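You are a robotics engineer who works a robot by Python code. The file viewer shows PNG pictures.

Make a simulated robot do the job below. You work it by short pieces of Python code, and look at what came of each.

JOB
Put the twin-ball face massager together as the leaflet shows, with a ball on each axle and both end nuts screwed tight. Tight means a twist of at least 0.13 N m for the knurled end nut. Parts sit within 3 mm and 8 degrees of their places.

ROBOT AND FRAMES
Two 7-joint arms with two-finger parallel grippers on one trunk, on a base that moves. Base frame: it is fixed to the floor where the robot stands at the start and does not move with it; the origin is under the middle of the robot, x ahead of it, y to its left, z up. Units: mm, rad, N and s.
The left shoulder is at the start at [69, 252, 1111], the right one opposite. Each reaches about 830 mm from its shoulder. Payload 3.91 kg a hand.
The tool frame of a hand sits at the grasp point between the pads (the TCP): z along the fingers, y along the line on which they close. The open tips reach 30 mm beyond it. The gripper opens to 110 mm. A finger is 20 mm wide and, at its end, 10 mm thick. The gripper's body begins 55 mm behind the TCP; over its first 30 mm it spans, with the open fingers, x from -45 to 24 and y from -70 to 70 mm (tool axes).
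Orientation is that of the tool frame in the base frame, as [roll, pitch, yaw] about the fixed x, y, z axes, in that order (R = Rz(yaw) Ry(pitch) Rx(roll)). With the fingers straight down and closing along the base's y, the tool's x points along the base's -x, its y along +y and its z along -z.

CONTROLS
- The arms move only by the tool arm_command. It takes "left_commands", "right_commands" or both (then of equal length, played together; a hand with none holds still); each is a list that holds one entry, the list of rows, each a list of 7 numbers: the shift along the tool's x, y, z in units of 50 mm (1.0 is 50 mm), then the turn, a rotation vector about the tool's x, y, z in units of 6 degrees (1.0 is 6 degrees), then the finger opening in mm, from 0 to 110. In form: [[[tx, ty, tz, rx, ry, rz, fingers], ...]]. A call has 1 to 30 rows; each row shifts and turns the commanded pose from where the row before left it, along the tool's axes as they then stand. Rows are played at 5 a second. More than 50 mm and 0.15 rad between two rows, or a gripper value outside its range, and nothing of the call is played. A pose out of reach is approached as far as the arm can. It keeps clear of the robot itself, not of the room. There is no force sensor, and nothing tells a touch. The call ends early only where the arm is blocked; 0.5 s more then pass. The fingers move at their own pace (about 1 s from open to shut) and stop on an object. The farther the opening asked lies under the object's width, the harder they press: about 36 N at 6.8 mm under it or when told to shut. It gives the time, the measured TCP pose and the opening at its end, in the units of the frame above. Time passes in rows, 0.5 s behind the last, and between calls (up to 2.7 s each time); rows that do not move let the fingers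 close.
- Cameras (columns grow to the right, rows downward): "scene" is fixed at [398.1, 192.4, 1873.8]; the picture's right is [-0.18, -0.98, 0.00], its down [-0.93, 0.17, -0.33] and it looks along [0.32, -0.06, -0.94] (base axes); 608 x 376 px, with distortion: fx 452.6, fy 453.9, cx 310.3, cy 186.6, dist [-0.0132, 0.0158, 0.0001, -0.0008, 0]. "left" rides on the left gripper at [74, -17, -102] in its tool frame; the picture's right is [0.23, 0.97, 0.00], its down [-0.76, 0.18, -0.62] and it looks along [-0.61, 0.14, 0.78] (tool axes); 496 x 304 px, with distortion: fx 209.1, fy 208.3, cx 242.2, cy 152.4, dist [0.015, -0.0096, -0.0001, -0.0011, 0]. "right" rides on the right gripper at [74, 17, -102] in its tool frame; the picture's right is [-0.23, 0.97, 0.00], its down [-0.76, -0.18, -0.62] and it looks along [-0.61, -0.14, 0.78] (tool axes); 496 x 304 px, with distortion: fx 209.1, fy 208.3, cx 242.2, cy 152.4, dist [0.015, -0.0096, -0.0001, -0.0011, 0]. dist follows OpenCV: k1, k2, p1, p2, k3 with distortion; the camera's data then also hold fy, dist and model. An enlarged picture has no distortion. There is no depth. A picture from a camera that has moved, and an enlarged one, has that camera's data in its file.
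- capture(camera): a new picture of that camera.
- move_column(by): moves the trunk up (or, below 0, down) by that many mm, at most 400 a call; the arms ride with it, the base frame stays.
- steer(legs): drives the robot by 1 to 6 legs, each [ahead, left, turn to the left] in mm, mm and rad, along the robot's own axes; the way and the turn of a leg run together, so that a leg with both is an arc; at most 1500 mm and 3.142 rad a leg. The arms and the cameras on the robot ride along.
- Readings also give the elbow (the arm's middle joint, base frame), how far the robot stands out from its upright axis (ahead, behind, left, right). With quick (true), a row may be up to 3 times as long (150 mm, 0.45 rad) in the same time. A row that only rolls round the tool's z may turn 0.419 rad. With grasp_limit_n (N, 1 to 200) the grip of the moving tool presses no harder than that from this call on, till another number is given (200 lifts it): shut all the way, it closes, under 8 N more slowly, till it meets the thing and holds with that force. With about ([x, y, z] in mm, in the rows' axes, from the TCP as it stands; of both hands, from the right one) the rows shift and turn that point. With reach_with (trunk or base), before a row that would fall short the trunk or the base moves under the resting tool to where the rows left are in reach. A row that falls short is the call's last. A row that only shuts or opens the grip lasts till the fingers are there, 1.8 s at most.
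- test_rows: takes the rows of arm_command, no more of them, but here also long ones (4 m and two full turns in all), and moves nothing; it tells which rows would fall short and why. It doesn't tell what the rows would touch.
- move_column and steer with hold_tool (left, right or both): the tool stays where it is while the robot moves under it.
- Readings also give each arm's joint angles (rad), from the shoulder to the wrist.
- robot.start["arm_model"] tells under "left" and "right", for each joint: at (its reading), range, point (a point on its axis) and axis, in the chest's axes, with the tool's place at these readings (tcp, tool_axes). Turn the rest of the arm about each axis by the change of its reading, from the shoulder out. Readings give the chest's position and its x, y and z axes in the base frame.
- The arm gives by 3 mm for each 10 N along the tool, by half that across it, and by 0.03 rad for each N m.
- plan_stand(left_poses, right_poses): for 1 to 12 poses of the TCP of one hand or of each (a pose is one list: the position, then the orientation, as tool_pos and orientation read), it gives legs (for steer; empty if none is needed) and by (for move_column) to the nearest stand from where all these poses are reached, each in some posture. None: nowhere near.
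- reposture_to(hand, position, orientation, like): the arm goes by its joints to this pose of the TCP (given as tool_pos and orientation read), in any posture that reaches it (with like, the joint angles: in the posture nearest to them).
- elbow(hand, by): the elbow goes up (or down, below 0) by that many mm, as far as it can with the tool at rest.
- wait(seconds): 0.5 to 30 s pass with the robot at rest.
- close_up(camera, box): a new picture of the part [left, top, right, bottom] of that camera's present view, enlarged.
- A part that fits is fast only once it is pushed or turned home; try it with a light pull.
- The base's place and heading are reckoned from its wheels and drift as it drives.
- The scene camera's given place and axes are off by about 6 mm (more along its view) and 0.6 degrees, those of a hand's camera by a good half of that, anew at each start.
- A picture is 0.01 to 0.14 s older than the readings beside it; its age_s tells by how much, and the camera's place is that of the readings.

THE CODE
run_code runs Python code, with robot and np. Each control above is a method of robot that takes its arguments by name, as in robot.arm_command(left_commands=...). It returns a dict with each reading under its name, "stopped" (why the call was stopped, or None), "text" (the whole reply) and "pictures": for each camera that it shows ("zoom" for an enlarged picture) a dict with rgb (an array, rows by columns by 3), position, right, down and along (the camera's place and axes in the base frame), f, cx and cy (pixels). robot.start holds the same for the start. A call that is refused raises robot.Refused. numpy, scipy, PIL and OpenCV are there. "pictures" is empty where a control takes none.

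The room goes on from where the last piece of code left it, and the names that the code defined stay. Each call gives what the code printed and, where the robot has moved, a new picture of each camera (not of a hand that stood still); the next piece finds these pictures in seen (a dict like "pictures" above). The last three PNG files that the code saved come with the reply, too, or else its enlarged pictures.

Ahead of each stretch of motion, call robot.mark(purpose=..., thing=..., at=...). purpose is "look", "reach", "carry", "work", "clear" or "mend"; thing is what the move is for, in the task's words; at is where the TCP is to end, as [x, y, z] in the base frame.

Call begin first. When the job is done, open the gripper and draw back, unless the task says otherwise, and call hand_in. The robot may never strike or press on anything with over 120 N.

Request:
begin()

```text
The code runs in /workdir/runs/start0.
time_s: 0.0
left_tool_pos: [410.0, 137.5, 1098.6]
left_orientation: [-3.141, 0.001, -3.139]
left_width: 110.1
left_joint angles: [2.227, 0.595, -1.175, 1.984, 1.897, -1.95, 1.478]
left_elbow: [357.2, 417.3, 1164.7]
right_tool_pos: [387.8, -188.6, 1169.8]
right_orientation: [3.141, 0.0, -3.141]
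right_width: 109.8
right_joint angles: [0.12, 2.517, 0.902, 1.95, -0.688, 1.471, -2.196]
right_elbow: [192.3, -429.5, 1367.3]
trunk travel left (down, up): [-375.0, 139.0]
robot x, y, heading: [-0.6, -0.4, -0.001]
stands out: [459.0, 300.0, 488.0, 504.0]
chest position: [51.4, 0.5, 1120.4]
chest axes: [[0.8749, 0.0, -0.4843], [0.0, 1.0, 0.0], [0.4843, 0.0, 0.8749]]
at 0 s; pictures: scene, right, left
```

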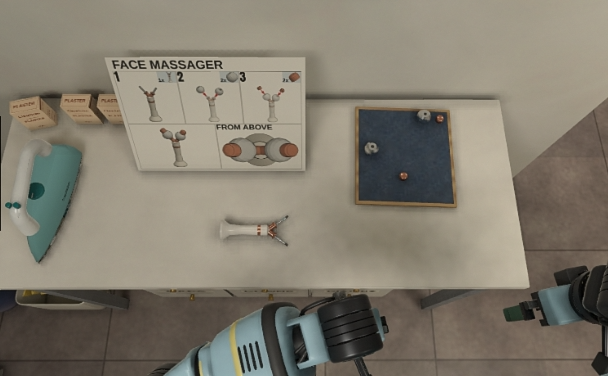

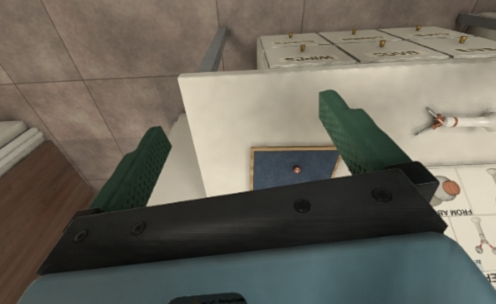

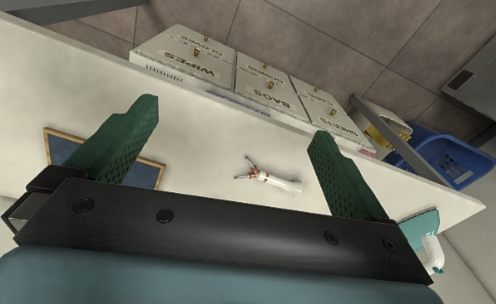

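```python
from PIL import Image
import cv2, json
print(robot.start.keys())
print({k:v for k,v in robot.start['pictures']['scene'].items() if k!='rgb'})
print(robot.start['arm_model'])
def cu(cam,box,name):
    r=robot.close_up(camera=cam,box=box)
    p=r['pictures']['zoom']
    Image.fromarray(p['rgb']).save(name)
    print(name,p['rgb'].shape,{k:v for k,v in p.items() if k!='rgb'})
    return p
z1=cu('scene',[100,50,310,180],'leaf.png')
z2=cu('scene',[205,200,305,262],'handle.png')
z3=cu('scene',[345,95,465,215],'tray.png')
```

```text
dict_keys(['stopped', 'text', 'time_s', 'left_tool_pos', 'left_orientation', 'left_width', 'left_joint angles', 'left_elbow', 'right_tool_pos', 'right_orientation', 'right_width', 'right_joint angles', 'right_elbow', 'trunk travel left (down, up)', 'robot x, y, heading', 'stands out', 'chest position', 'chest axes', 'pictures', 'arm_model'])
{'position': array([ 398.1,  192.4, 1873.8]), 'right': array([-0.1779, -0.984 ,  0.    ]), 'down': array([-0.9298,  0.1681, -0.3274]), 'along': array([ 0.3222, -0.0583, -0.9449]), 'f': 452.6, 'cx': 310.3, 'cy': 186.6, 'fy': 453.9, 'dist': array([-0.0132,  0.0158,  0.0001, -0.0008,  0.    ]), 'model': 'radial', 'age_s': 0.05}
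{'left': {'at': [2.22669, 0.59498, -1.17548, 1.98357, 1.897, -1.94953, 1.47794], 'range': [[-1.15192, 2.96706], [-0.40143, 2.56563], [-2.56563, 2.56563], [0.03491, 2.51327], [-2.86234, 2.86234], [-2.00713, 2.00713], [-3.00197, 3.00197]], 'point': [[20.0, 182.0, 0.0], [20.0, 252.0, 0.0], [85.5, 308.0, 50.4], [243.7, 415.6, 186.7], [253.7, 330.9, 244.0], [232.2, 137.7, 320.5], [258.8, 137.6, 272.3]], 'axis': [[0.0, -1.0, 0.0], [-0.6099, 0.0, 0.7925], [-0.6563, -0.5605, -0.5051], [0.7339, -0.319, -0.5997], [0.103, 0.925, -0.3659], [-0.8712, -0.0936, -0.482], [-0.4842, 0.0003, 0.875]], 'slides': [False, False, False, False, False, False, False], 'tcp': [324.1, 137.6, 154.2], 'tool_axes': [[-0.875, -0.001, -0.4842], [-0.0007, 1.0, -0.0007], [0.4842, -0.0003, -0.875]]}, 'right': {'at': [0.12008, 2.51659, 0.90216, 1.94883, -0.68749, 1.47131, -2.19528], 'range': [[-1.15192, 2.96706], [-0.40143, 2.56563], [-2.56563, 2.56563], [0.03491, 2.51327], [-2.86234, 2.86234], [-2.00713, 2.00713], [-3.00197, 3.00197]], 'point': [[20.0, -182.0, 0.0], [20.0, -252.0, 0.0], [10.3, -310.4, 80.4], [4.5, -427.6, 283.8], [62.7, -357.5, 331.4], [179.0, -188.9, 372.2], [205.7, -188.9, 324.1]], 'axis': [[0.0, -1.0, 0.0], [-0.9928, 0.0, -0.1197], [-0.0971, -0.5851, 0.8051], [-0.8224, 0.5027, 0.2662], [0.5567, 0.8074, 0.1954], [-0.7097, 0.5846, -0.3932], [0.4848, 0.0003, -0.8746]], 'slides': [False, False, False, False, False, False, False], 'tcp': [271.2, -188.8, 206.0], 'tool_axes': [[-0.8746, -0.0001, -0.4848], [-0.0002, 1.0, 0.0002], [0.4848, 0.0003, -0.8746]]}}
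leaf.png (378, 608, 3) {'position': array([ 398.1,  192.4, 1873.8]), 'right': array([-0.1779, -0.984 ,  0.    ]), 'down': array([-0.9298,  0.1681, -0.3274]), 'along': array([ 0.3222, -0.0583, -0.9449]), 'f': 1308.3, 'cx': 608.6, 'cy': 395.6, 'age_s': 0.05}
handle.png (378, 608, 3) {'position': array([ 398.1,  192.4, 1873.8]), 'right': array([-0.1779, -0.984 ,  0.    ]), 'down': array([-0.9298,  0.1681, -0.3274]), 'along': array([ 0.3222, -0.0583, -0.9449]), 'f': 2750.2, 'cx': 640.2, 'cy': -80.3, 'age_s': 0.05}
tray.png (378, 608, 3) {'position': array([ 398.1,  192.4, 1873.8]), 'right': array([-0.1779, -0.984 ,  0.    ]), 'down': array([-0.9298,  0.1681, -0.3274]), 'along': array([ 0.3222, -0.0583, -0.9449]), 'f': 1425.1, 'cx': 4.9, 'cy': 288.2, 'age_s': 0.05}
at 0 s; pictures: leaf.png, handle.png, tray.png
```

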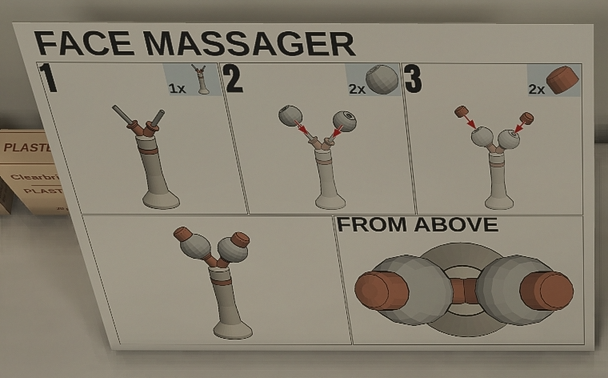

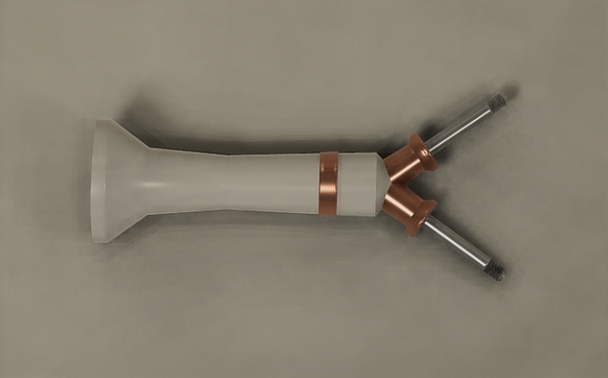

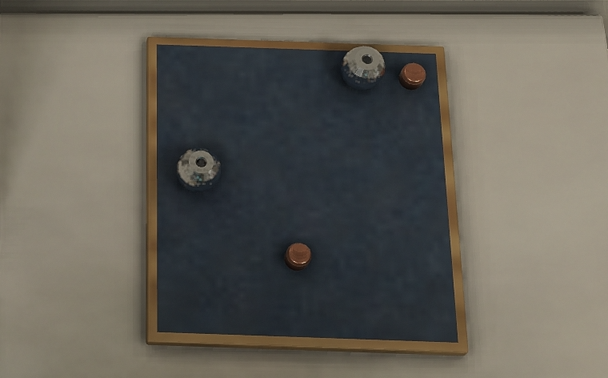

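```python
a=cu('scene',[110,65,210,127],'l1.png')
b=cu('scene',[205,65,305,127],'l2.png')
c=cu('scene',[140,118,240,180],'l3.png')
```

```text
l1.png (378, 608, 3) {'position': array([ 398.1,  192.4, 1873.8]), 'right': array([-0.1779, -0.984 ,  0.    ]), 'down': array([-0.9298,  0.1681, -0.3274]), 'along': array([ 0.3222, -0.0583, -0.9449]), 'f': 2743.5, 'cx': 1215.9, 'cy': 737.0, 'age_s': 0.05}
l2.png (378, 608, 3) {'position': array([ 398.1,  192.4, 1873.8]), 'right': array([-0.1779, -0.984 ,  0.    ]), 'down': array([-0.9298,  0.1681, -0.3274]), 'along': array([ 0.3222, -0.0583, -0.9449]), 'f': 2750.2, 'cx': 640.2, 'cy': 738.1, 'age_s': 0.05}
l3.png (378, 608, 3) {'position': array([ 398.1,  192.4, 1873.8]), 'right': array([-0.1779, -0.984 ,  0.    ]), 'down': array([-0.9298,  0.1681, -0.3274]), 'along': array([ 0.3222, -0.0583, -0.9449]), 'f': 2747.9, 'cx': 1034.8, 'cy': 416.8, 'age_s': 0.05}
at 0 s; pictures: l1.png, l2.png, l3.png
```

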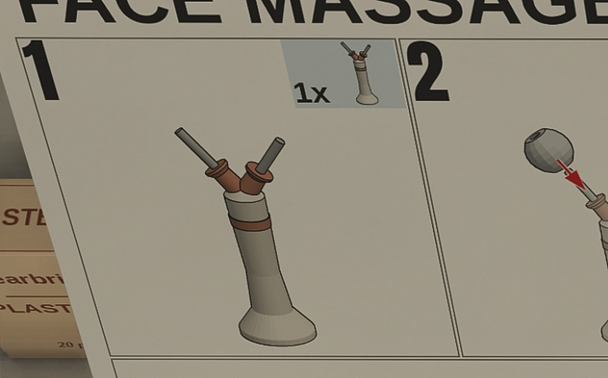

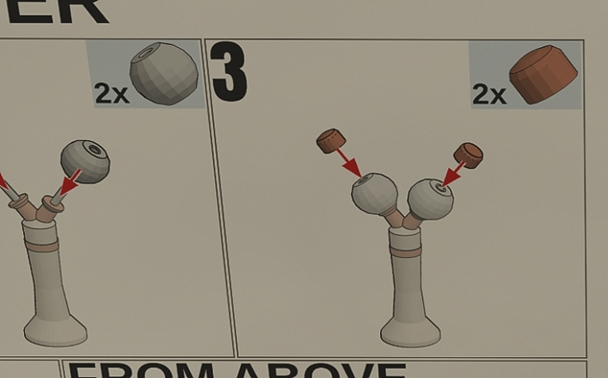

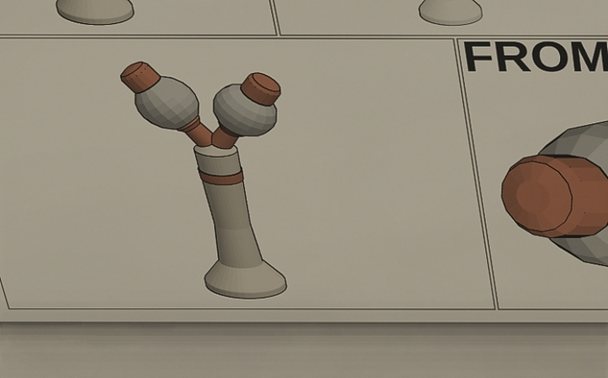

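```python
zb2=cu('scene',[405,100,455,131],'b2.png')
zb1=cu('scene',[355,135,425,190],'b1.png')
c=cu('scene',[210,118,310,180],'l4.png')
```

```text
b2.png (378, 608, 3) {'position': array([ 398.1,  192.4, 1873.8]), 'right': array([-0.1779, -0.984 ,  0.    ]), 'down': array([-0.9298,  0.1681, -0.3274]), 'along': array([ 0.3222, -0.0583, -0.9449]), 'f': 5473.6, 'cx': -1146.9, 'cy': 1047.8, 'age_s': 0.05}
b1.png (378, 608, 3) {'position': array([ 398.1,  192.4, 1873.8]), 'right': array([-0.1779, -0.984 ,  0.    ]), 'down': array([-0.9298,  0.1681, -0.3274]), 'along': array([ 0.3222, -0.0583, -0.9449]), 'f': 3115.7, 'cx': -245.3, 'cy': 354.5, 'age_s': 0.05}
l4.png (378, 608, 3) {'position': array([ 398.1,  192.4, 1873.8]), 'right': array([-0.1779, -0.984 ,  0.    ]), 'down': array([-0.9298,  0.1681, -0.3274]), 'along': array([ 0.3222, -0.0583, -0.9449]), 'f': 2752.5, 'cx': 609.9, 'cy': 416.9, 'age_s': 0.05}
at 0 s; pictures: b2.png, b1.png, l4.png
```

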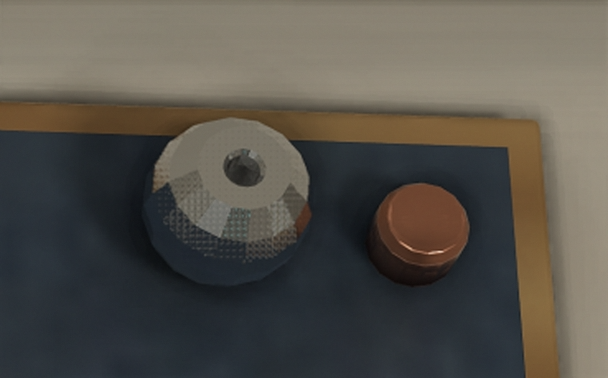

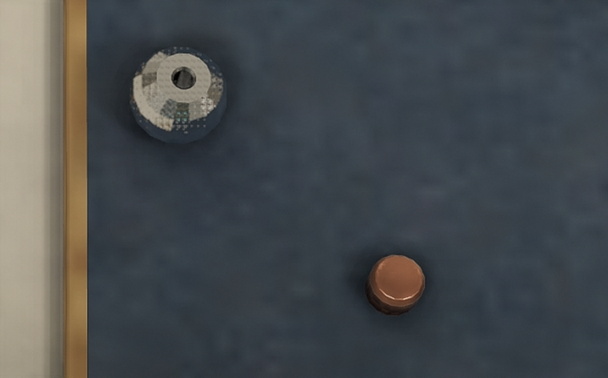

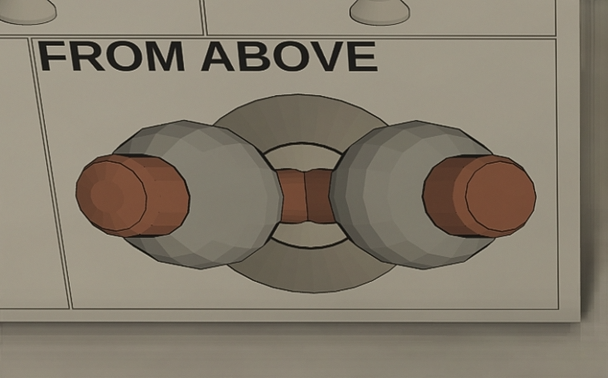

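```python
zl=cu('left',[225,145,315,200],'lh.png')
zr=cu('right',[405,95,495,150],'rh.png')
zr2=cu('right',[245,138,345,200],'rt.png')
```

```text
lh.png (305, 496, 3) {'position': array([ 336.3,  120.5, 1199.7]), 'right': array([-2.288e-01,  9.734e-01,  1.000e-04]), 'down': array([0.7617, 0.1791, 0.6226]), 'along': array([ 0.606 ,  0.1426, -0.7825]), 'f': 1153.0, 'cx': 94.9, 'cy': 41.5, 'age_s': 0.052}
rh.png (305, 496, 3) {'position': array([ 315.5, -171.5, 1270.8]), 'right': array([ 2.264e-01,  9.741e-01, -4.000e-04]), 'down': array([ 0.7622, -0.1769,  0.6226]), 'along': array([ 0.6064, -0.1412, -0.7825]), 'f': 1134.1, 'cx': -880.3, 'cy': 315.6, 'age_s': 0.036}
rt.png (305, 496, 3) {'position': array([ 315.5, -171.5, 1270.8]), 'right': array([ 2.264e-01,  9.741e-01, -4.000e-04]), 'down': array([ 0.7622, -0.1769,  0.6226]), 'along': array([ 0.6064, -0.1412, -0.7825]), 'f': 1027.4, 'cx': -11.2, 'cy': 70.7, 'age_s': 0.036}
at 0 s; pictures: lh.png, rh.png, rt.png
```

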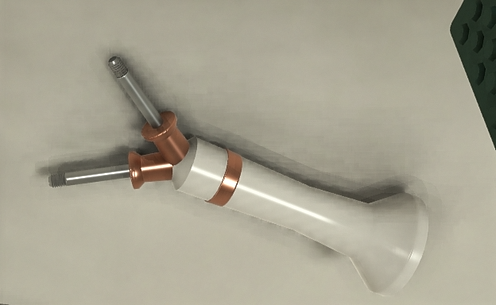

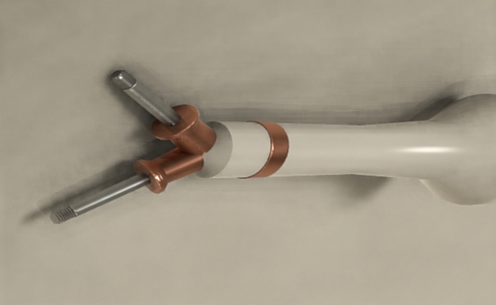

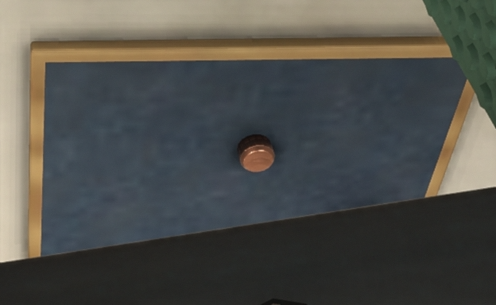

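```python
from scipy.spatial.transform import Rotation as Rot
np.set_printoptions(precision=2,suppress=True,linewidth=150)
def ray(p,u,v):
    if 'dist' in p and p.get('dist') is not None:
        K=np.array([[p['f'],0,p['cx']],[0,p.get('fy',p['f']),p['cy']],[0,0,1.]])
        x,y=cv2.undistortPoints(np.array([[[u,v]]],float),K,np.array(p['dist'],float))[0,0]
    else:
        x=(u-p['cx'])/p['f'];y=(v-p['cy'])/p.get('fy',p['f'])
    d=np.array(p['right'])*x+np.array(p['down'])*y+np.array(p['along'])
    return np.array(p['position'],float),d/np.linalg.norm(d)
def proj(p,X):
    d=np.asarray(X,float)-p['position']
    c=np.array([d@p['right'],d@p['down'],d@p['along']])
    if 'dist' in p and p.get('dist') is not None:
        K=np.array([[p['f'],0,p['cx']],[0,p.get('fy',p['f']),p['cy']],[0,0,1.]])
        return cv2.projectPoints(c.reshape(1,3),np.zeros(3),np.zeros(3),K,np.array(p['dist'],float))[0].ravel()
    return np.array([p['f']*c[0]/c[2]+p['cx'],p.get('fy',p['f'])*c[1]/c[2]+p['cy']])
def tri(*obs):
    A=np.zeros((3,3));b=np.zeros(3);rs=[]
    for p,u,v in obs:
        o,d=ray(p,u,v);M=np.eye(3)-np.outer(d,d);A+=M;b+=M@o;rs.append((o,M))
    X=np.linalg.solve(A,b)
    return X,np.array([np.linalg.norm(M@(X-o)) for o,M in rs])
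def onz(p,u,v,z):
    o,d=ray(p,u,v);return o+d*(z-o[2])/d[2]
print('far tip',tri((z2,503,98),(zl,51,181),(zr,55,218)))
print('near tip',tri((z2,500,275),(zl,113,59),(zr,116,74)))
print('crotch',tri((z2,391,182),(zl,175,166),(zr,205,152)))
print('nut',tri((z3,299,253),(zr2,257,158)))
print('tray corner',tri((z3,467,350),(zr2,32,44)))
print('tray corner2',tri((z3,147,341),(zr2,490,38)))
S=robot.start['pictures']
print('table corner',tri((S['scene'],529,287),(S['right'],179,75)))
for z in (740,760,780,800):
    print(z,[onz(S['scene'],u,v,z) for u,v in [(529,287),(499,99),(0,290),(138,171),(305,170)]])
```

```text
far tip (array([695.48, 187.99, 833.57]), array([8.38, 5.29, 4.72]))
near tip (array([628.95, 200.79, 823.37]), array([8.57, 5.58, 4.15]))
crotch (array([668.08, 236.99, 839.61]), array([7.4 , 5.26, 4.02]))
nut (array([ 744.  , -107.94,  836.46]), array([7.09, 7.09]))
tray corner (array([ 647.64, -220.24,  819.8 ]), array([6.14, 6.14]))
tray corner2 (array([699.98,  22.78, 819.16]), array([5.7, 5.7]))
table corner (array([ 431.62, -337.96,  800.76]), array([4.97, 4.97]))
740 [array([ 431.1 , -362.76,  740.  ]), array([ 948.27, -453.79,  740.  ]), array([656.31, 921.03, 740.  ]), array([910.54, 569.8 , 740.  ]), array([833.53, 128.08, 740.  ])]
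760 [array([ 430.52, -352.97,  760.  ]), array([ 938.57, -442.39,  760.  ]), array([651.76, 908.18, 760.  ]), array([901.5 , 563.14, 760.  ]), array([825.85, 129.21, 760.  ])]
780 [array([ 429.94, -343.17,  780.  ]), array([ 928.86, -430.99,  780.  ]), array([647.2 , 895.33, 780.  ]), array([892.46, 556.48, 780.  ]), array([818.17, 130.35, 780.  ])]
800 [array([ 429.36, -333.38,  800.  ]), array([ 919.16, -419.59,  800.  ]), array([642.65, 882.47, 800.  ]), array([883.42, 549.83, 800.  ]), array([810.49, 131.48, 800.  ])]
at 0 s; pictures: none, as the robot has not moved
```

```python
for nm,p,u,v,z in [('ball1',zb1,179,95,835),('nut1',zb1,396,285,827),('ball2',zb2,227,202,835),('nut2',zb2,418,234,827),('base',z2,96,181,835),('ring',z2,329,184,830),('tipF',z2,503,98,825),('tipN',z2,500,275,820)]:
    print(nm,onz(p,u,v,z))
def Rm(o): return Rot.from_euler('xyz',o).as_matrix()
def rpy(R): return Rot.from_matrix(R).as_euler('xyz')
def frame(z,x):
    z=np.array(z,float);z/=np.linalg.norm(z);x=np.array(x,float);x-=z*(x@z);x/=np.linalg.norm(x)
    return np.column_stack([x,np.cross(z,x),z])
def pose(p,R): return [float(a) for a in p]+[float(a) for a in rpy(R)]
Rd=frame([0,0,-1],[-1,0,0])
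Rg=frame([0,0,-1],[-.18,-.98,0])
Rh=frame([0.5,-.866,0],[0,0,1])
def rz(a): return Rot.from_euler('z',a,degrees=True).as_matrix()
L=[pose([675,262,828],Rg),pose([680,60,920],Rh@rz(35)),pose([680,60,920],Rh@rz(-35))]
Rr=[pose([830,-45,850],Rd),pose([885,-190,850],Rd),pose([865,-230,850],Rd),pose([744,-108,850],Rd),pose([680,60,1050],Rd)]
r=robot.plan_stand(left_poses=L,right_poses=Rr);print(r)
Image.fromarray(S['scene']['rgb']).resize((1216,752),Image.LANCZOS).save('s.png')
Image.fromarray(S['left']['rgb']).resize((992,608),Image.LANCZOS).save('l.png')
Image.fromarray(S['right']['rgb']).resize((992,608),Image.LANCZOS).save('r.png')
```

```text
ball1 [823.09 -41.14 835.  ]
nut1 [ 740.1 -103.   827. ]
ball2 [ 887.38 -192.39  835.  ]
nut2 [ 876.49 -233.48  827.  ]
base [684.47 354.59 835.  ]
ring [668.55 266.38 830.  ]
tipF [692.07 194.23 825.  ]
tipN [623.49 206.9  820.  ]
{'stopped': None, 'text': 'legs: [[225.0, 0.0, 0.0], [0.0, 0.0, 0.262]]\nby: -100.0', 'legs': [[225.0, 0.0, 0.0], [0.0, 0.0, 0.262]], 'by': -100.0, 'pictures': {}}
at 0 s; pictures: scene, s.png, l.png, r.png
```

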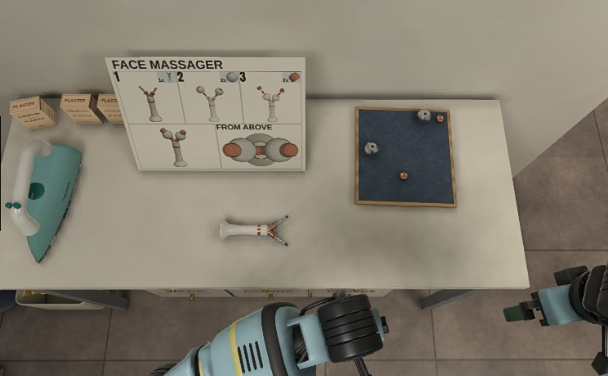

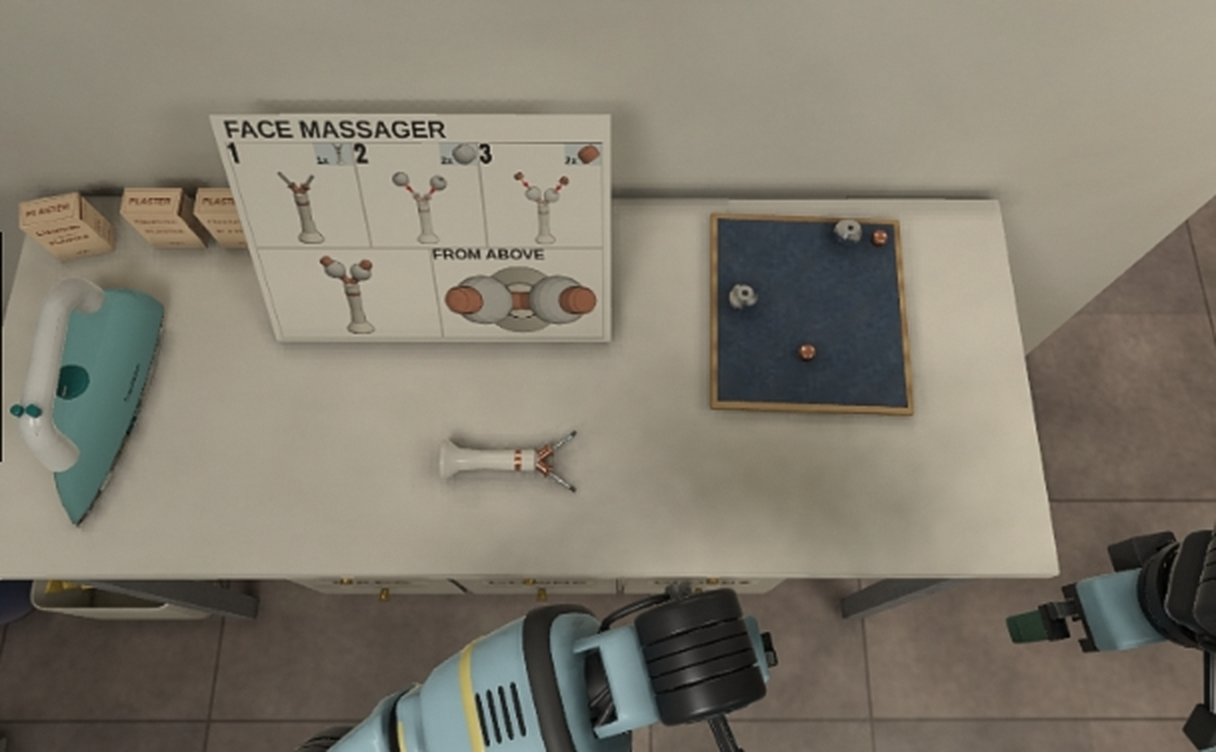

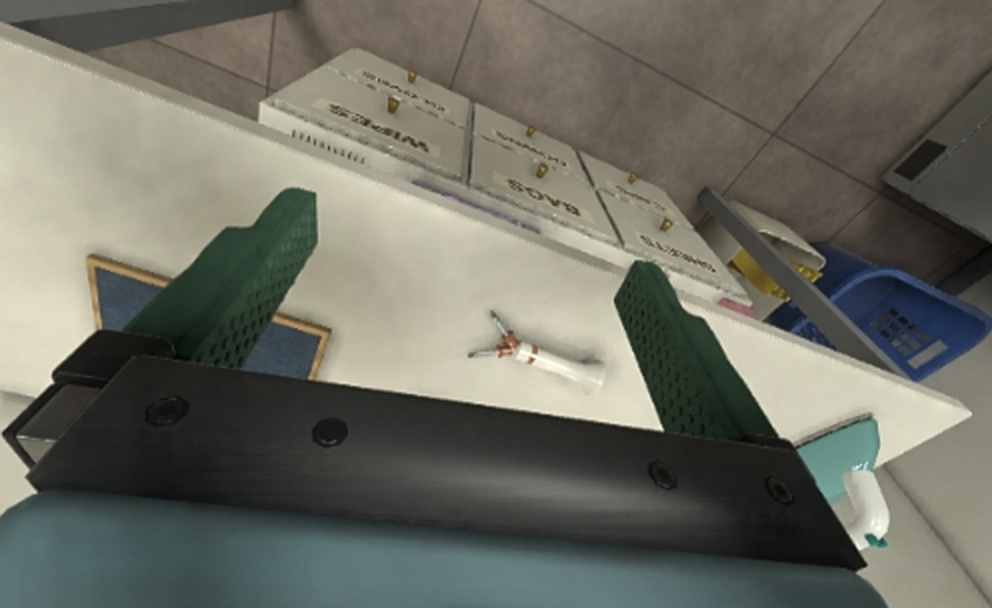

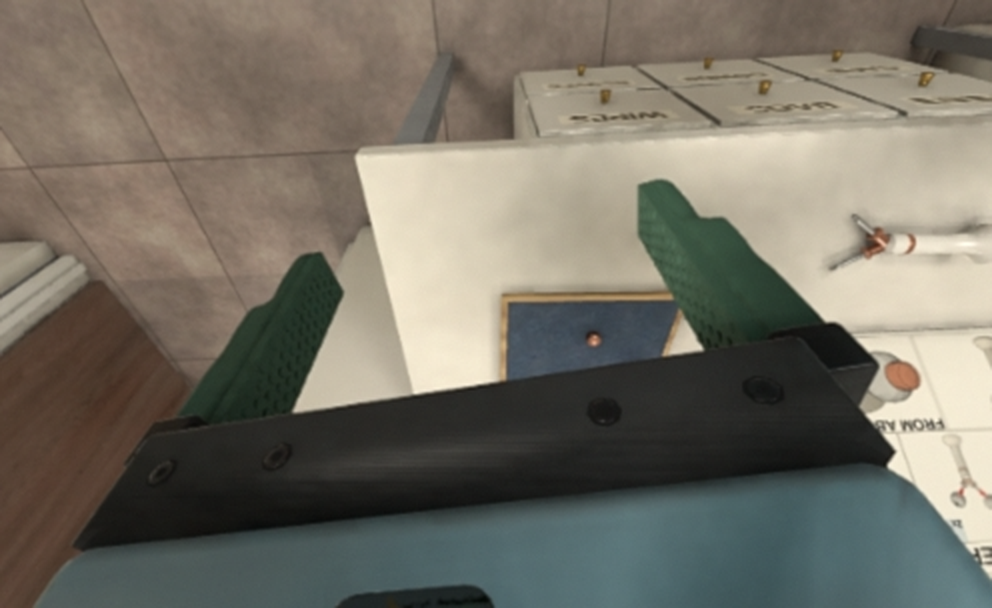

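```python
nT=np.array([.984,-.178,0]);tT=np.array([.178,.984,0])
def show(nm,r):
    X,e=r;print(nm,X,e,'n',round(X@nT),'t',round(X@tT))
show('knob wipes',tri((S['left'],393/2,106/2),(S['right'],605/2,97/2)))
show('knob bags',tri((S['left'],541/2,172/2),(S['right'],764/2,88/2)))
show('knob low',tri((S['left'],412/2,77/2),(S['right'],581/2,70/2)))
show('drawer corner',tri((S['left'],260/2,104/2),(S['right'],527/2,98/2)))
show('drawer corner low',tri((S['left'],355/2,48/2),(S['right'],517/2,73/2)))
show('leg foot',tri((S['scene'],843/2,612/2),(S['right'],447/2,55/2)))
for u,v in[(355,232),(370,227)]:
    X=onz(S['right'],u/2,v/2,0);print('wall foot',X,X@nT,X@tT)
for x in (700,750,800,850,880):
    r=robot.plan_stand(right_poses=[pose([x,-233,850],Rd)]);print(x,r['legs'],r['by'])
w=cu('scene',[490,250,608,340],'rg.png')
w=cu('scene',[440,80,560,200],'wall.png')
w=cu('left',[50,80,190,200],'fing.png')
```

```text
knob wipes [548.83   7.67 409.82] [2.51 2.51] n 539 t 105
knob bags [599.97 294.5  412.92] [3.01 3.01] n 538 t 397
knob low [545.43   7.44 162.73] [4.08 4.08] n 535 t 104
drawer corner [ 501.93 -136.52  606.72] [32.72 32.72] n 518 t -45
drawer corner low [ 534.06 -136.6    74.4 ] [4.64 4.64] n 550 t -39
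leg foot [ 471.49 -318.92 -165.26] [8.55 8.55] n 521 t -230
wall foot [ 891.33 -757.62    0.  ] 1011.9277191362755 -586.840472510759
wall foot [ 884.98 -700.55    0.  ] 995.5223087620133 -531.8102279206049
700 [[150.0, 0.0, 0.0]] 0.0
750 [[150.0, 0.0, 0.0]] -100.0
800 [[225.0, 0.0, 0.0]] 0.0
850 [[225.0, 0.0, 0.0], [0.0, 0.0, 0.262]] 0.0
880 [[225.0, 0.0, 0.0], [0.0, 0.0, 0.262]] -100.0
rg.png (378, 608, 3) {'position': array([ 398.1,  192.4, 1873.8]), 'right': array([-0.18, -0.98,  0.  ]), 'down': array([-0.93,  0.17, -0.33]), 'along': array([ 0.32, -0.06, -0.94]), 'f': 1895.4, 'cx': -693.0, 'cy': -265.4, 'age_s': 0.05}
wall.png (378, 608, 3) {'position': array([ 398.1,  192.4, 1873.8]), 'right': array([-0.18, -0.98,  0.  ]), 'down': array([-0.93,  0.17, -0.33]), 'along': array([ 0.32, -0.06, -0.94]), 'f': 1423.1, 'cx': -294.7, 'cy': 335.3, 'age_s': 0.05}
fing.png (305, 496, 3) {'position': array([ 336.3,  120.5, 1199.7]), 'right': array([-0.23,  0.97,  0.  ]), 'down': array([0.76, 0.18, 0.62]), 'along': array([ 0.61,  0.14, -0.78]), 'f': 531.1, 'cx': 555.8, 'cy': 184.0, 'age_s': 0.052}
at 0 s; pictures: scene, rg.png, wall.png, fing.png
```

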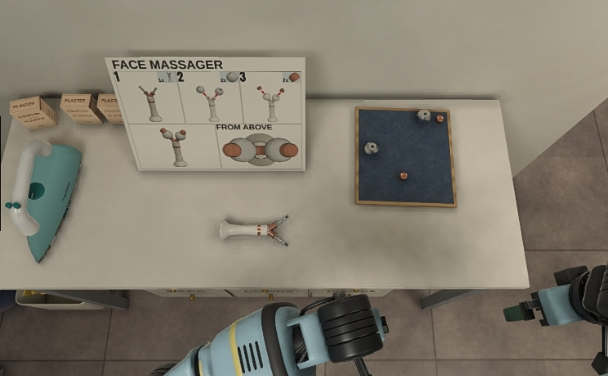

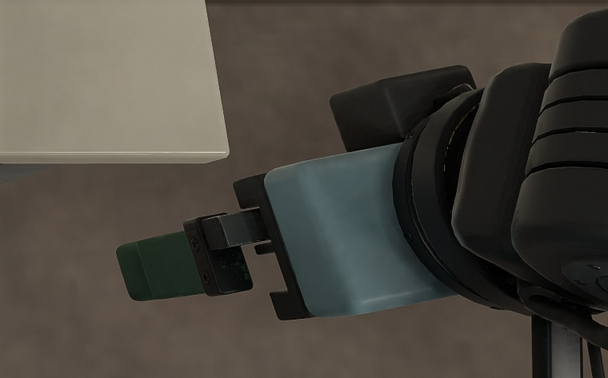

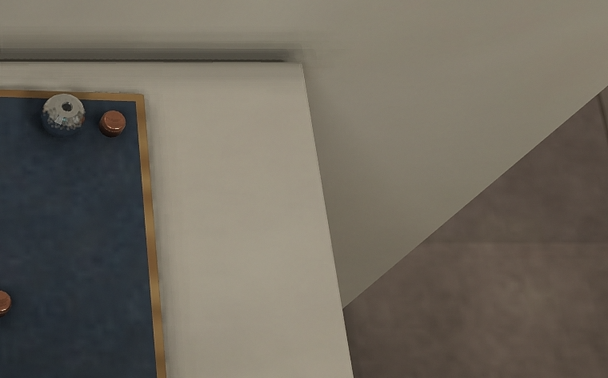

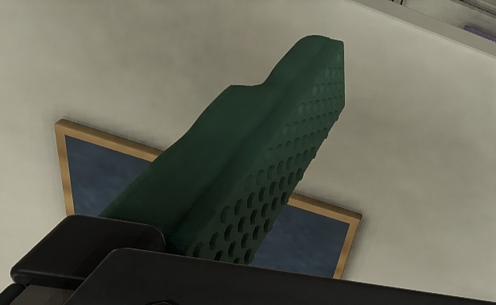

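```python
AM=robot.start['arm_model']
def fk(side,q,chest=None):
    m=AM[side];R=np.eye(3);t=np.zeros(3);pts=[];axs=[]
    for i in range(7):
        a=np.array(m['axis'][i]);a/=np.linalg.norm(a);p=np.array(m['point'][i])
        pts.append(R@p+t);axs.append(R@a)
        Ri=Rot.from_rotvec(a*(q[i]-m['at'][i])).as_matrix()
        t=t+R@(p-Ri@p);R=R@Ri
    P=R@np.array(m['tcp'])+t;Rt=R@np.array(m['tool_axes']).T
    pts=np.array(pts);axs=np.array(axs)
    if chest is not None:
        c,C=chest;P=c+C@P;Rt=C@Rt;pts=c+pts@C.T;axs=axs@C.T
    return P,Rt,pts,axs
ch0=(np.array(robot.start['chest position']),np.array(robot.start['chest axes']).T)
for s in('left','right'):
    P,Rt,pts,_=fk(s,AM[s]['at'],ch0);print(P,rpy(Rt),pts[3],pts[5])
def ik(side,q,P,R,chest,it=60,k=0.02):
    q=np.array(q,float);rg=np.array(AM[side]['range']);mid=rg.mean(1);hw=(rg[:,1]-rg[:,0])/2
    for _ in range(it):
        p,r,pts,ax=fk(side,q,chest)
        e=np.r_[(P-p)/300,Rot.from_matrix(R@r.T).as_rotvec()]
        J=np.vstack([np.cross(ax,p-pts).T/300,ax.T])
        Ji=J.T@np.linalg.inv(J@J.T+1e-4*np.eye(6))
        g=-((q-mid)/hw)**5
        dq=Ji@e+(np.eye(7)-Ji@J)@g*k
        dq*=min(1,0.3/np.abs(dq).max())
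        q=np.clip(q+dq,rg[:,0],rg[:,1])
    p,r,pts,ax=fk(side,q,chest)
    return q,np.linalg.norm(P-p),Rot.from_matrix(R@r.T).magnitude(),pts
from scipy.spatial.transform import Slerp
def sim(side,q,ways,chest,n=12):
    for nm,P,R in ways:
        p0,r0,_,_=fk(side,q,chest);sl=Slerp([0,1],Rot.from_matrix([r0,R]))
        for s in np.linspace(0,1,n+1)[1:]:
            q,e,a,pts=ik(side,q,p0+(np.array(P)-p0)*s,sl(s).as_matrix(),chest,it=8)
        print(f'{side} {nm:8s}',q,'err %.1f %.3f'%(e,a),'elbow',pts[3].round(),'reach',round(np.linalg.norm(pts[5]-pts[1])))
    return q
def nt(n,t,z=0): return nT*n+tT*t+np.array([0,0,z])
def chest_at(x,y,h): return (np.array([x,y,0])+rz(h)@ch0[0],rz(h)@ch0[1])
RdT=frame([0,0,-1],-nT)
for (cn,ct,h) in [(150,70,12)]:
    c=nt(cn,ct);ch=chest_at(c[0],c[1],h);print('stand',c,h)
    Rh=frame(nT*.5-tT*.866,[0,0,1])
    A=nt(610,150,940)
    sim('left',AM['left']['at'],[('pre',[668,266,950],Rg),('grasp',[668,266,845],Rg),('up',[668,266,950],Rg),('A+',A,Rh@rz(35)),('A-',A,Rh@rz(-35)),('set',A-[0,0,35],Rh)],ch)
    sim('right',AM['right']['at'],[('b1',[823,-41,855],RdT),('A',A+[0,0,110],RdT),('b2',[887,-192,855],RdT),('A',A+[0,0,110],RdT),('n2',[876,-233,850],RdT),('A',A+[0,0,90],RdT),('n1',[740,-103,850],RdT)],ch)
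```

```text
[ 409.63  138.1  1098.35] [-3.14 -0.   -3.14] [ 355.03  416.1  1165.72] [ 409.77  138.2  1288.35]
[ 388.44 -188.3  1169.29] [ 3.14  0.   -3.14] [ 192.78 -427.1  1366.52] [ 388.26 -188.4  1359.35]
stand [160.06  42.18   0.  ] 12
left pre      [ 2.15  0.46 -1.59  1.57  1.64 -1.59  2.29] err 0.0 0.000 elbow [ 453.  487. 1133.] reach 495
left grasp    [ 1.98  0.45 -1.66  1.55  1.49 -1.44  2.28] err 0.0 0.000 elbow [ 454.  484. 1079.] reach 500
left up       [ 2.14  0.46 -1.58  1.57  1.63 -1.59  2.29] err 0.0 0.000 elbow [ 453.  487. 1131.] reach 495
left A+       [ 1.3   0.43 -1.16  1.86  1.77 -0.3   1.69] err 0.0 0.000 elbow [379. 462. 898.] reach 432
left A-       [ 1.46  0.47 -1.36  1.86  2.17 -0.14  2.62] err 0.0 0.000 elbow [400. 480. 937.] reach 432
left set      [ 1.24  0.42 -1.17  1.79  1.96 -0.3   2.04] err 0.0 0.000 elbow [368. 456. 884.] reach 447
right b1       [-0.96  2.57  1.15  1.19 -1.34  1.26 -2.09] err 56.2 0.106 elbow [ 600. -283. 1129.] reach 564
right A        [-0.56  2.57  1.35  1.85 -1.14  1.49 -1.48] err 24.8 0.072 elbow [ 568. -288. 1247.] reach 434
right b2       [-0.99  2.57  1.09  0.82 -1.22  1.3  -2.56] err 3.7 0.006 elbow [ 600. -284. 1118.] reach 611
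right A        [-0.52  2.57  1.3   1.85 -1.11  1.45 -1.49] err 26.9 0.080 elbow [ 563. -290. 1256.] reach 434
right n2       [-0.96  2.47  1.04  0.9  -1.21  1.26 -2.59] err 0.0 0.000 elbow [ 590. -313. 1123.] reach 602
right A        [-0.54  2.57  1.27  1.87 -1.14  1.41 -1.48] err 26.9 0.082 elbow [ 566. -289. 1251.] reach 429
right n1       [-0.8   2.41  0.98  1.67 -1.4   1.14 -1.9 ] err 0.0 0.000 elbow [ 576. -334. 1163.] reach 474
at 0 s; pictures: none, as the robot has not moved
```

```python
from scipy.optimize import least_squares
def ik2(side,q0,P,R,chest,w=0.02):
    rg=np.array(AM[side]['range']);mid=rg.mean(1);hw=(rg[:,1]-rg[:,0])/2
    def f(q):
        p,r,pts,ax=fk(side,q,chest)
        return np.r_[(P-p)/30,10*Rot.from_matrix(R@r.T).as_rotvec(),w*((q-mid)/hw)**5]
    s=least_squares(f,np.clip(q0,rg[:,0]+1e-3,rg[:,1]-1e-3),bounds=(rg[:,0],rg[:,1]),max_nfev=80)
    q=s.x;p,r,pts,ax=fk(side,q,chest)
    return q,np.linalg.norm(P-p),Rot.from_matrix(R@r.T).magnitude(),pts
for (cn,ct,h) in [(150,70,12),(140,130,18)]:
    c=nt(cn,ct);ch=chest_at(c[0],c[1],h);print('stand',c,h)
    A=nt(610,130,940)
    for q0 in ([-.6,2.4,1.1,1.5,-1.2,1.3,-2],[2.3,.6,-1.9,1.5,-1.2,1.3,-2],[2.3,.6,1.2,1.5,-1.2,1.3,-2]):
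        for nm,P,R in [('b1',[823,-41,855],RdT),('b2',[887,-192,855],RdT),('n2',[876,-233,850],RdT),('n1',[740,-103,850],RdT),('A',A+[0,0,100],RdT)]:
            q,e,a,pts=ik2('right',np.array(q0),np.array(P,float),R,ch)
            print(nm,q,'err %.1f %.3f'%(e,a),pts[3].round(),round(np.linalg.norm(pts[5]-pts[1])))
        print()
```

```text
stand [160.06  42.18   0.  ] 12
b1 [-1.15  2.57  1.52  1.28 -1.62  1.42 -2.04] err 15.3 0.032 [ 600. -281. 1084.] 549
b2 [-1.01  2.56  1.15  0.82 -1.27  1.32 -2.56] err 0.0 0.000 [ 600. -284. 1113.] 611
n2 [-0.96  2.48  1.04  0.9  -1.2   1.26 -2.6 ] err 0.0 0.000 [ 590. -313. 1124.] 602
n1 [-0.83  2.4   1.01  1.67 -1.42  1.17 -1.9 ] err 0.0 0.000 [ 576. -337. 1157.] 474
A [-0.65  2.57  1.43  1.91 -1.21  1.55 -1.45] err 0.0 0.000 [ 578. -286. 1227.] 419

b1 [ 2.03  0.5  -1.71  1.17 -1.54  1.41 -2.08] err 0.0 0.000 [ 607. -256. 1094.] 567
b2 [ 2.    0.6  -1.66  0.82 -1.53  1.43 -2.54] err 0.0 0.000 [ 597. -290. 1086.] 611
n2 [ 1.99  0.71 -1.65  0.9  -1.54  1.42 -2.56] err 0.0 0.000 [ 584. -324. 1085.] 602
n1 [ 2.02  0.82 -1.71  1.67 -1.62  1.4  -1.89] err 0.0 0.000 [ 570. -355. 1094.] 474
A [ 2.46  0.58 -1.67  1.91 -1.23  1.58 -1.44] err 0.0 0.000 [ 581. -286. 1218.] 419

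b1 [ 1.43 -0.27  0.33  1.17 -0.47 -2.01  0.18] err 0.0 0.000 [533. -55. 940.] 567
b2 [ 2.08 -0.17  1.85  0.82 -1.77 -1.36 -0.25] err 0.0 0.000 [ 600.  -94. 1102.] 611
n2 [ 2.07 -0.14  1.84  0.9  -1.74 -1.35 -0.36] err 0.0 0.000 [ 602. -104. 1101.] 602
n1 [ 1.25 -0.4   0.52  1.6  -0.73 -2.01 -0.17] err 29.1 0.046 [481. -28. 899.] 490
A [ 2.95 -0.4   2.57  1.56 -2.32 -1.44 -0.21] err 138.3 0.267 [ 471.  -31. 1335.] 497

stand [160.9 103.    0. ] 18
b1 [-0.82  2.38  0.96  1.4  -1.31  1.18 -2.11] err 0.0 0.000 [ 612. -237. 1156.] 528
b2 [-0.85  2.31  0.85  0.99 -1.11  1.2  -2.63] err 0.0 0.000 [ 603. -261. 1144.] 592
n2 [-0.81  2.23  0.79  1.02 -1.1   1.18 -2.69] err 0.0 0.000 [ 590. -284. 1145.] 588
n1 [-0.57  2.16  0.68  1.82 -1.4   1.06 -1.98] err 0.0 0.000 [ 564. -311. 1185.] 442
A [-0.38  2.27  1.14  2.12 -1.14  1.46 -1.52] err 0.0 0.000 [ 558. -282. 1251.] 366

b1 [ 2.02  0.84 -1.69  1.4  -1.58  1.41 -2.08] err 0.0 0.000 [ 607. -256. 1094.] 528
b2 [ 1.99  0.92 -1.64  0.99 -1.54  1.43 -2.57] err 0.0 0.000 [ 594. -279. 1088.] 592
n2 [ 1.96  1.   -1.62  1.02 -1.55  1.42 -2.63] err 0.0 0.000 [ 579. -303. 1086.] 588
n1 [ 1.97  1.14 -1.65  1.82 -1.66  1.41 -1.97] err 0.0 0.000 [ 550. -341. 1091.] 442
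A [ 2.48  0.92 -1.65  2.12 -1.24  1.65 -1.44] err 0.0 0.000 [ 579. -284. 1197.] 366

b1 [ 2.4  -0.33  2.33  1.4  -2.05 -1.02 -0.32] err 0.0 0.000 [ 574.   64. 1194.] 528
b2 [ 2.16  0.01  1.99  0.99 -1.88 -1.27 -0.45] err 0.0 0.000 [ 630.  -42. 1126.] 592
n2 [ 2.19  0.09  2.05  1.02 -1.94 -1.23 -0.52] err 0.0 0.000 [ 634.  -66. 1134.] 588
n1 [ 2.53 -0.26  2.57  1.52  0.58  0.86 -3.  ] err 46.9 0.309 [ 572.   45. 1230.] 506
A [ 2.97 -0.4   2.57  1.83 -2.35 -1.2  -0.27] err 90.3 0.187 [ 474.   61. 1338.] 439
at 0 s; pictures: none, as the robot has not moved
```

```python
c=nt(122,130);th=np.radians(18)
v=rz(-9)@c*(th/2)/np.sin(th/2);print(c,v)
ch=chest_at(c[0],c[1],18)
for nm,P in [('b1',[823,-41,855]),('b2',[887,-192,855]),('n2',[876,-233,850])]:
    q,e,a,pts=ik2('right',np.array([-.6,2.4,1.1,1.5,-1.2,1.3,-2]),np.array(P,float),RdT,ch);print(nm,q,round(e,1),round(np.linalg.norm(pts[5]-pts[1])))
robot.mark(purpose='reach',thing='massager handle',at=[488,363,1098])
st=robot.steer(legs=[[float(v[0]),float(v[1]),float(th)]]);print(st['text'])
```

```text
[143.19 106.2    0.  ] [158.69  82.84   0.  ]
b1 [-0.86  2.41  0.99  1.31 -1.29  1.2  -2.18] 0.0 545
b2 [-0.91  2.36  0.9   0.83 -1.09  1.24 -2.71] 0.0 609
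n2 [-0.88  2.29  0.84  0.87 -1.07  1.21 -2.77] 0.0 606
time_s: 1.9
left_tool_pos: [484.6, 367.7, 1097.6]
left_orientation: [-3.14, -0.002, -2.812]
left_width: 110.1
left_joint angles: [2.227, 0.595, -1.176, 1.984, 1.897, -1.95, 1.478]
left_elbow: [342.1, 613.3, 1166.6]
right_tool_pos: [569.7, 50.8, 1169.9]
right_orientation: [3.141, 0.0, -2.814]
right_width: 109.8
right_joint angles: [0.12, 2.517, 0.902, 1.95, -0.688, 1.471, -2.196]
right_elbow: [461.3, -238.6, 1365.8]
trunk travel left (down, up): [-375.0, 139.0]
robot x, y, heading: [139.1, 104.5, 0.329]
stands out: [460.0, 299.0, 488.0, 504.0]
chest position: [189.8, 121.3, 1120.4]
chest axes: [[0.8279, 0.2819, -0.4848], [-0.3225, 0.9466, -0.0004], [0.4588, 0.1567, 0.8746]]
at 2 s; pictures: scene, right, left
```

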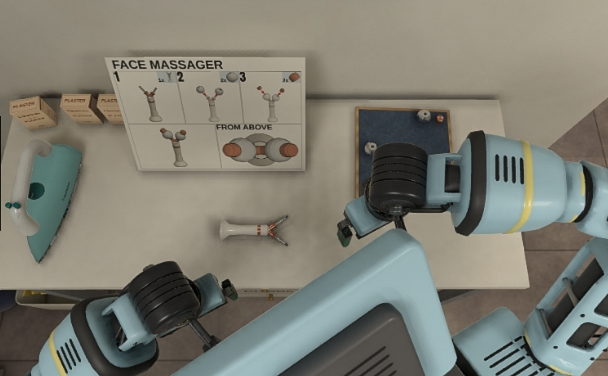

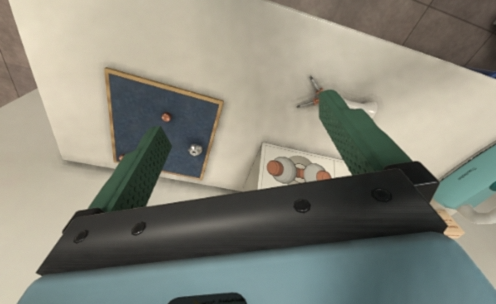

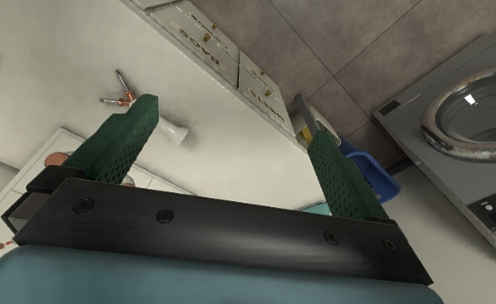

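```python
PICS={}
def tp(st,side): return np.array(st[side+'_tool_pos'],float),Rm(st[side+'_orientation'])
def snap(name,cam,box=None,save=True):
    r=robot.close_up(camera=cam,box=[int(round(b)) for b in box]) if box is not None else robot.capture(camera=cam)
    p=dict(r['pictures']['zoom' if box is not None else cam]);p['cam']=cam
    p['st']={k:v for k,v in st.items() if k not in('pictures','text')}
    PICS[name]=p
    if save: Image.fromarray(p['rgb']).save(name+'.png')
    return p
r=robot.capture(camera='left');print(r.keys(),r['text'])
np.set_printoptions(precision=4)
p=r['pictures']['left'];print({k:v for k,v in p.items() if k!='rgb'},st['left_tool_pos'],st['left_orientation'])
np.set_printoptions(precision=2)
snap('L1h','left',[90,60,200,150]);snap('R1h','right',[285,65,385,127]);snap('R1t','right',[90,60,240,190]);
```

```text
dict_keys(['stopped', 'text', 'taken', 'pictures']) taken
{'position': array([ 420.1,  328.1, 1198.6]), 'right': array([-0.5299,  0.848 , -0.0005]), 'down': array([0.6634, 0.415 , 0.6226]), 'along': array([ 0.5282,  0.3296, -0.7826]), 'f': 209.1, 'cx': 242.2, 'cy': 152.4, 'fy': 208.3, 'dist': array([ 0.015 , -0.0096, -0.0001, -0.0011,  0.    ]), 'model': 'radial', 'age_s': 0.044} [484.6, 367.7, 1097.6] [-3.14, -0.002, -2.812]
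at 2 s; pictures: L1h.png, R1h.png, R1t.png
```

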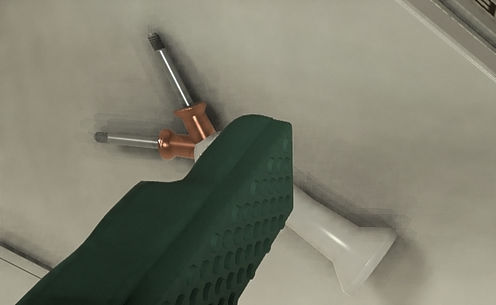

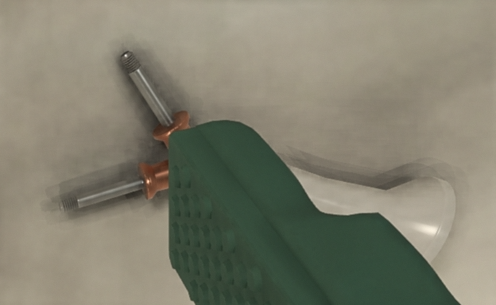

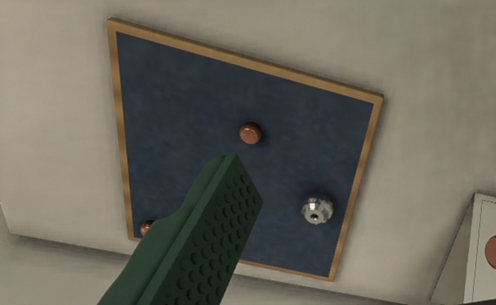

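```python
P=PICS
show('near',tri((P['L1h'],153,36),(P['R1h'],126,56)))
show('far',tri((P['L1h'],96,137),(P['R1h'],61,203)))
show('near0',tri((zl,113,59),(zr,116,74)));show('far0',tri((zl,51,181),(zr,55,218)))
show('nut1',tri((P['R1t'],250,134),(zr2,257,158)))
show('tc',tri((P['R1t'],108,18),(zr2,32,42)))
for z in (805,815,825):
    print(z,'b1',onz(P['R1t'],317,209,z+18),'n1',onz(P['R1t'],250,133,z+10),'tc',[onz(P['R1t'],u,v,z) for u,v in[(108,18),(383,96),(333,282)]])
def cur(side): return tp(st,side)
def make_rows(P0,R0,poses,widths):
    rows=[];p,R=np.array(P0,float),R0
    for (q,Q),w in zip(poses,widths):
        d=R.T@(np.array(q)-p)/50;rv=Rot.from_matrix(R.T@Q).as_rotvec()/np.radians(6)
        rows.append([float(a) for a in d]+[float(a) for a in rv]+[float(w)]);p,R=np.array(q,float),Q
    return rows
from scipy.interpolate import PchipInterpolator
def path(P0,R0,w0,ways,step=38.,ang=0.125,n=None,ease=True):
    # ways: list of (P,R,width); smooth path through them
    Ps=[np.array(P0,float)]+[np.array(w[0],float) for w in ways];Rs=[R0]+[w[1] for w in ways];Ws=[w0]+[w[2] for w in ways]
    cost=[max(np.linalg.norm(Ps[i+1]-Ps[i])/step,Rot.from_matrix(Rs[i].T@Rs[i+1]).magnitude()/ang,0.3) for i in range(len(ways))]
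    s=np.r_[0,np.cumsum(cost)]
    f=PchipInterpolator(s,np.array(Ps)) if len(ways)>1 else (lambda u:Ps[0]+(Ps[1]-Ps[0])*u/s[-1])
    sl=Slerp(s,Rot.from_matrix(Rs))
    N=n or int(np.ceil(s[-1]))+(1 if ease and s[-1]>2 else 0)
    while True:
        wts=np.ones(N)
        if ease and N>2: wts[0]=wts[-1]=0.55
        u=np.minimum(np.cumsum(wts)/wts.sum()*s[-1],s[-1])
        poses=[(f(x),sl(x).as_matrix()) for x in u];ws=np.interp(u,s,Ws)
        rows=make_rows(P0,R0,poses,ws);a=np.array(rows)
        if np.linalg.norm(a[:,:3],axis=1).max()<0.99 and np.linalg.norm(a[:,3:6],axis=1).max()<1.42: return rows
        N+=1
CMD={s:cur(s) for s in('left','right')};WID={'left':110.,'right':110.}
def plan(left=None,right=None,**kw):
    out={}
    for s,w in(('left',left),('right',right)):
        if w: out[s]=path(*CMD[s],WID[s],w,**kw)
    if len(out)==2:
        N=max(len(r) for r in out.values());kw2=dict(kw);kw2['n']=N
        out={s:path(*CMD[s],WID[s],w,**kw2) for s,w in(('left',left),('right',right))}
    return out
def test(pl):
    r=robot.test_rows(**{s+'_commands':[v] for s,v in pl.items()});print({s:len(v) for s,v in pl.items()},r['text']);return r
def integ(P0,R0,rows):
    p,R=P0.copy(),R0.copy()
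    for r in rows:
        p=p+R@np.array(r[:3])*50;R=R@Rot.from_rotvec(np.array(r[3:6])*np.radians(6)).as_matrix()
    return p,R
LOG=[]
def play(pl,**kw):
    global st
    st=robot.arm_command(**{s+'_commands':[v] for s,v in pl.items()},**kw)
    LOG.append({k:v for k,v in st.items() if k!='pictures'})
    print('t',st['time_s'],'stopped',st['stopped'])
    for s,v in pl.items():
        CMD[s]=integ(*CMD[s],v);WID[s]=v[-1][6]
    for s in('left','right'):
        p,R=cur(s)
        print(s,p,'dev',p-CMD[s][0],'rot dev mrad',1000*Rot.from_matrix(R@CMD[s][1].T).as_rotvec(),'w',st[s+'_width'],'q',np.array(st[s+'_joint angles']))
    if st['stopped']: print(st['text'])
    return st
pl=plan(left=[([668,266,905],Rg,60)],right=[([823,-41,935],RdT,60)]);test(pl)
```

```text
near [632.15 203.64 821.95] [2.32 2.32] n 586 t 313
far [699.57 191.43 830.7 ] [3.23 3.23] n 654 t 313
near0 [633.08 198.32 822.44] [2.24 2.24] n 588 t 308
far0 [700.87 186.06 831.49] [2.49 2.49] n 657 t 308
nut1 [ 756.64 -111.63  828.76] [1.04 1.04] n 764 t 25
tc [ 655.68 -226.62  815.22] [1.43 1.43] n 686 t -106
805 b1 [850.57 -48.22 823.  ] n1 [ 762.59 -115.57  815.  ] tc [array([ 660.55, -233.95,  805.  ]), array([711.97,  20.62, 805.  ]), array([989.25, -35.4 , 805.  ])]
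815 b1 [842.6  -46.14 833.  ] n1 [ 756.69 -112.05  825.  ] tc [array([ 656.97, -227.96,  815.  ]), array([707.29,  21.14, 815.  ]), array([978.6 , -33.68, 815.  ])]
825 b1 [834.63 -44.07 843.  ] n1 [ 750.79 -108.53  835.  ] tc [array([ 653.39, -221.98,  825.  ]), array([702.6 ,  21.65, 825.  ]), array([967.96, -31.96, 825.  ])]
{'left': 11, 'right': 11} every row is in reach
at 2 s; pictures: scene
```

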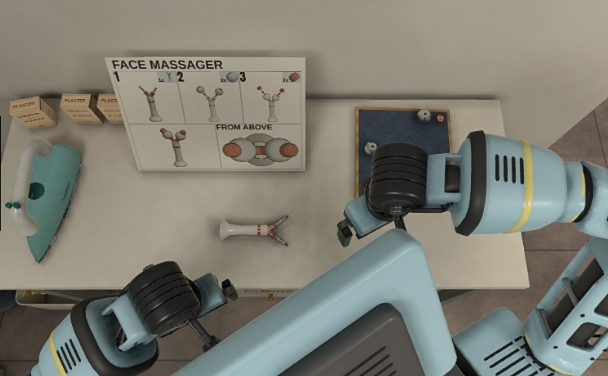

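```python
ax=np.array([-.178,-.984,-0.11]);ax/=np.linalg.norm(ax)
yv=-nT/np.linalg.norm(nT)
Rg=frame(np.cross(ax,yv),ax);print(Rg)
GL=np.array([676,268,845.])
pl=plan(left=[(GL-Rg[:,2]*62,Rg,56)],right=[([836,-45,925],RdT,58)]);test(pl)
robot.mark(purpose='reach',thing='massager handle and first ball',at=[float(a) for a in GL-Rg[:,2]*62])
play(pl);
```

```text
[[-0.18 -0.98  0.02]
 [-0.98  0.18  0.11]
 [-0.11  0.   -0.99]]
{'left': 11, 'right': 11} every row is in reach
t 4.5 stopped None
left [673.5 260.8 905.1] dev [-1.29 -0.53 -1.53] rot dev mrad [ 1.7   1.3  -2.07] w 56.1 q [ 2.1   0.02 -1.66  1.21  1.54 -1.57  2.25]
right [838.1 -45.3 925.7] dev [ 2.1 -0.3  0.7] rot dev mrad [-0.69  5.2   3.37] w 58.3 q [-0.65  2.46  0.8   1.24 -1.08  1.24 -2.29]
at 4 s; pictures: scene, right, left
```

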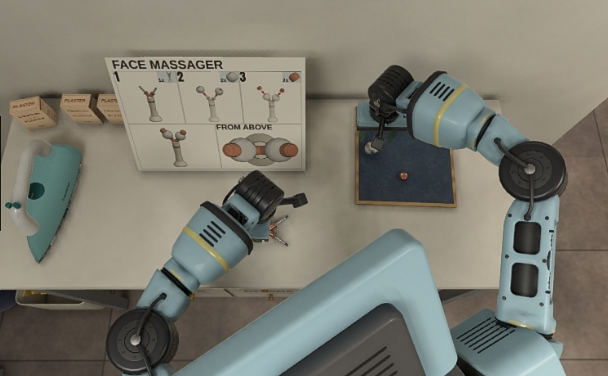

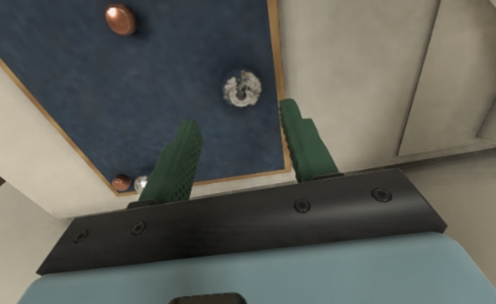

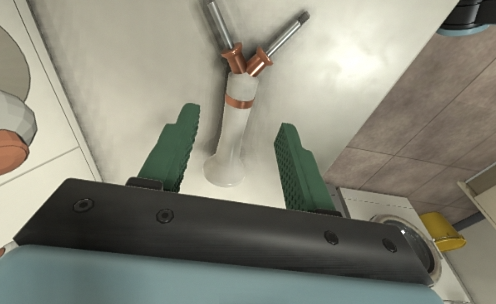

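```python
snap('L2a','left',[180,0,330,92]);snap('L2b','left',[150,85,320,195]);snap('R2b','right',[200,62,285,115]);
```

```text
at 4 s; pictures: L2a.png, L2b.png, R2b.png
```

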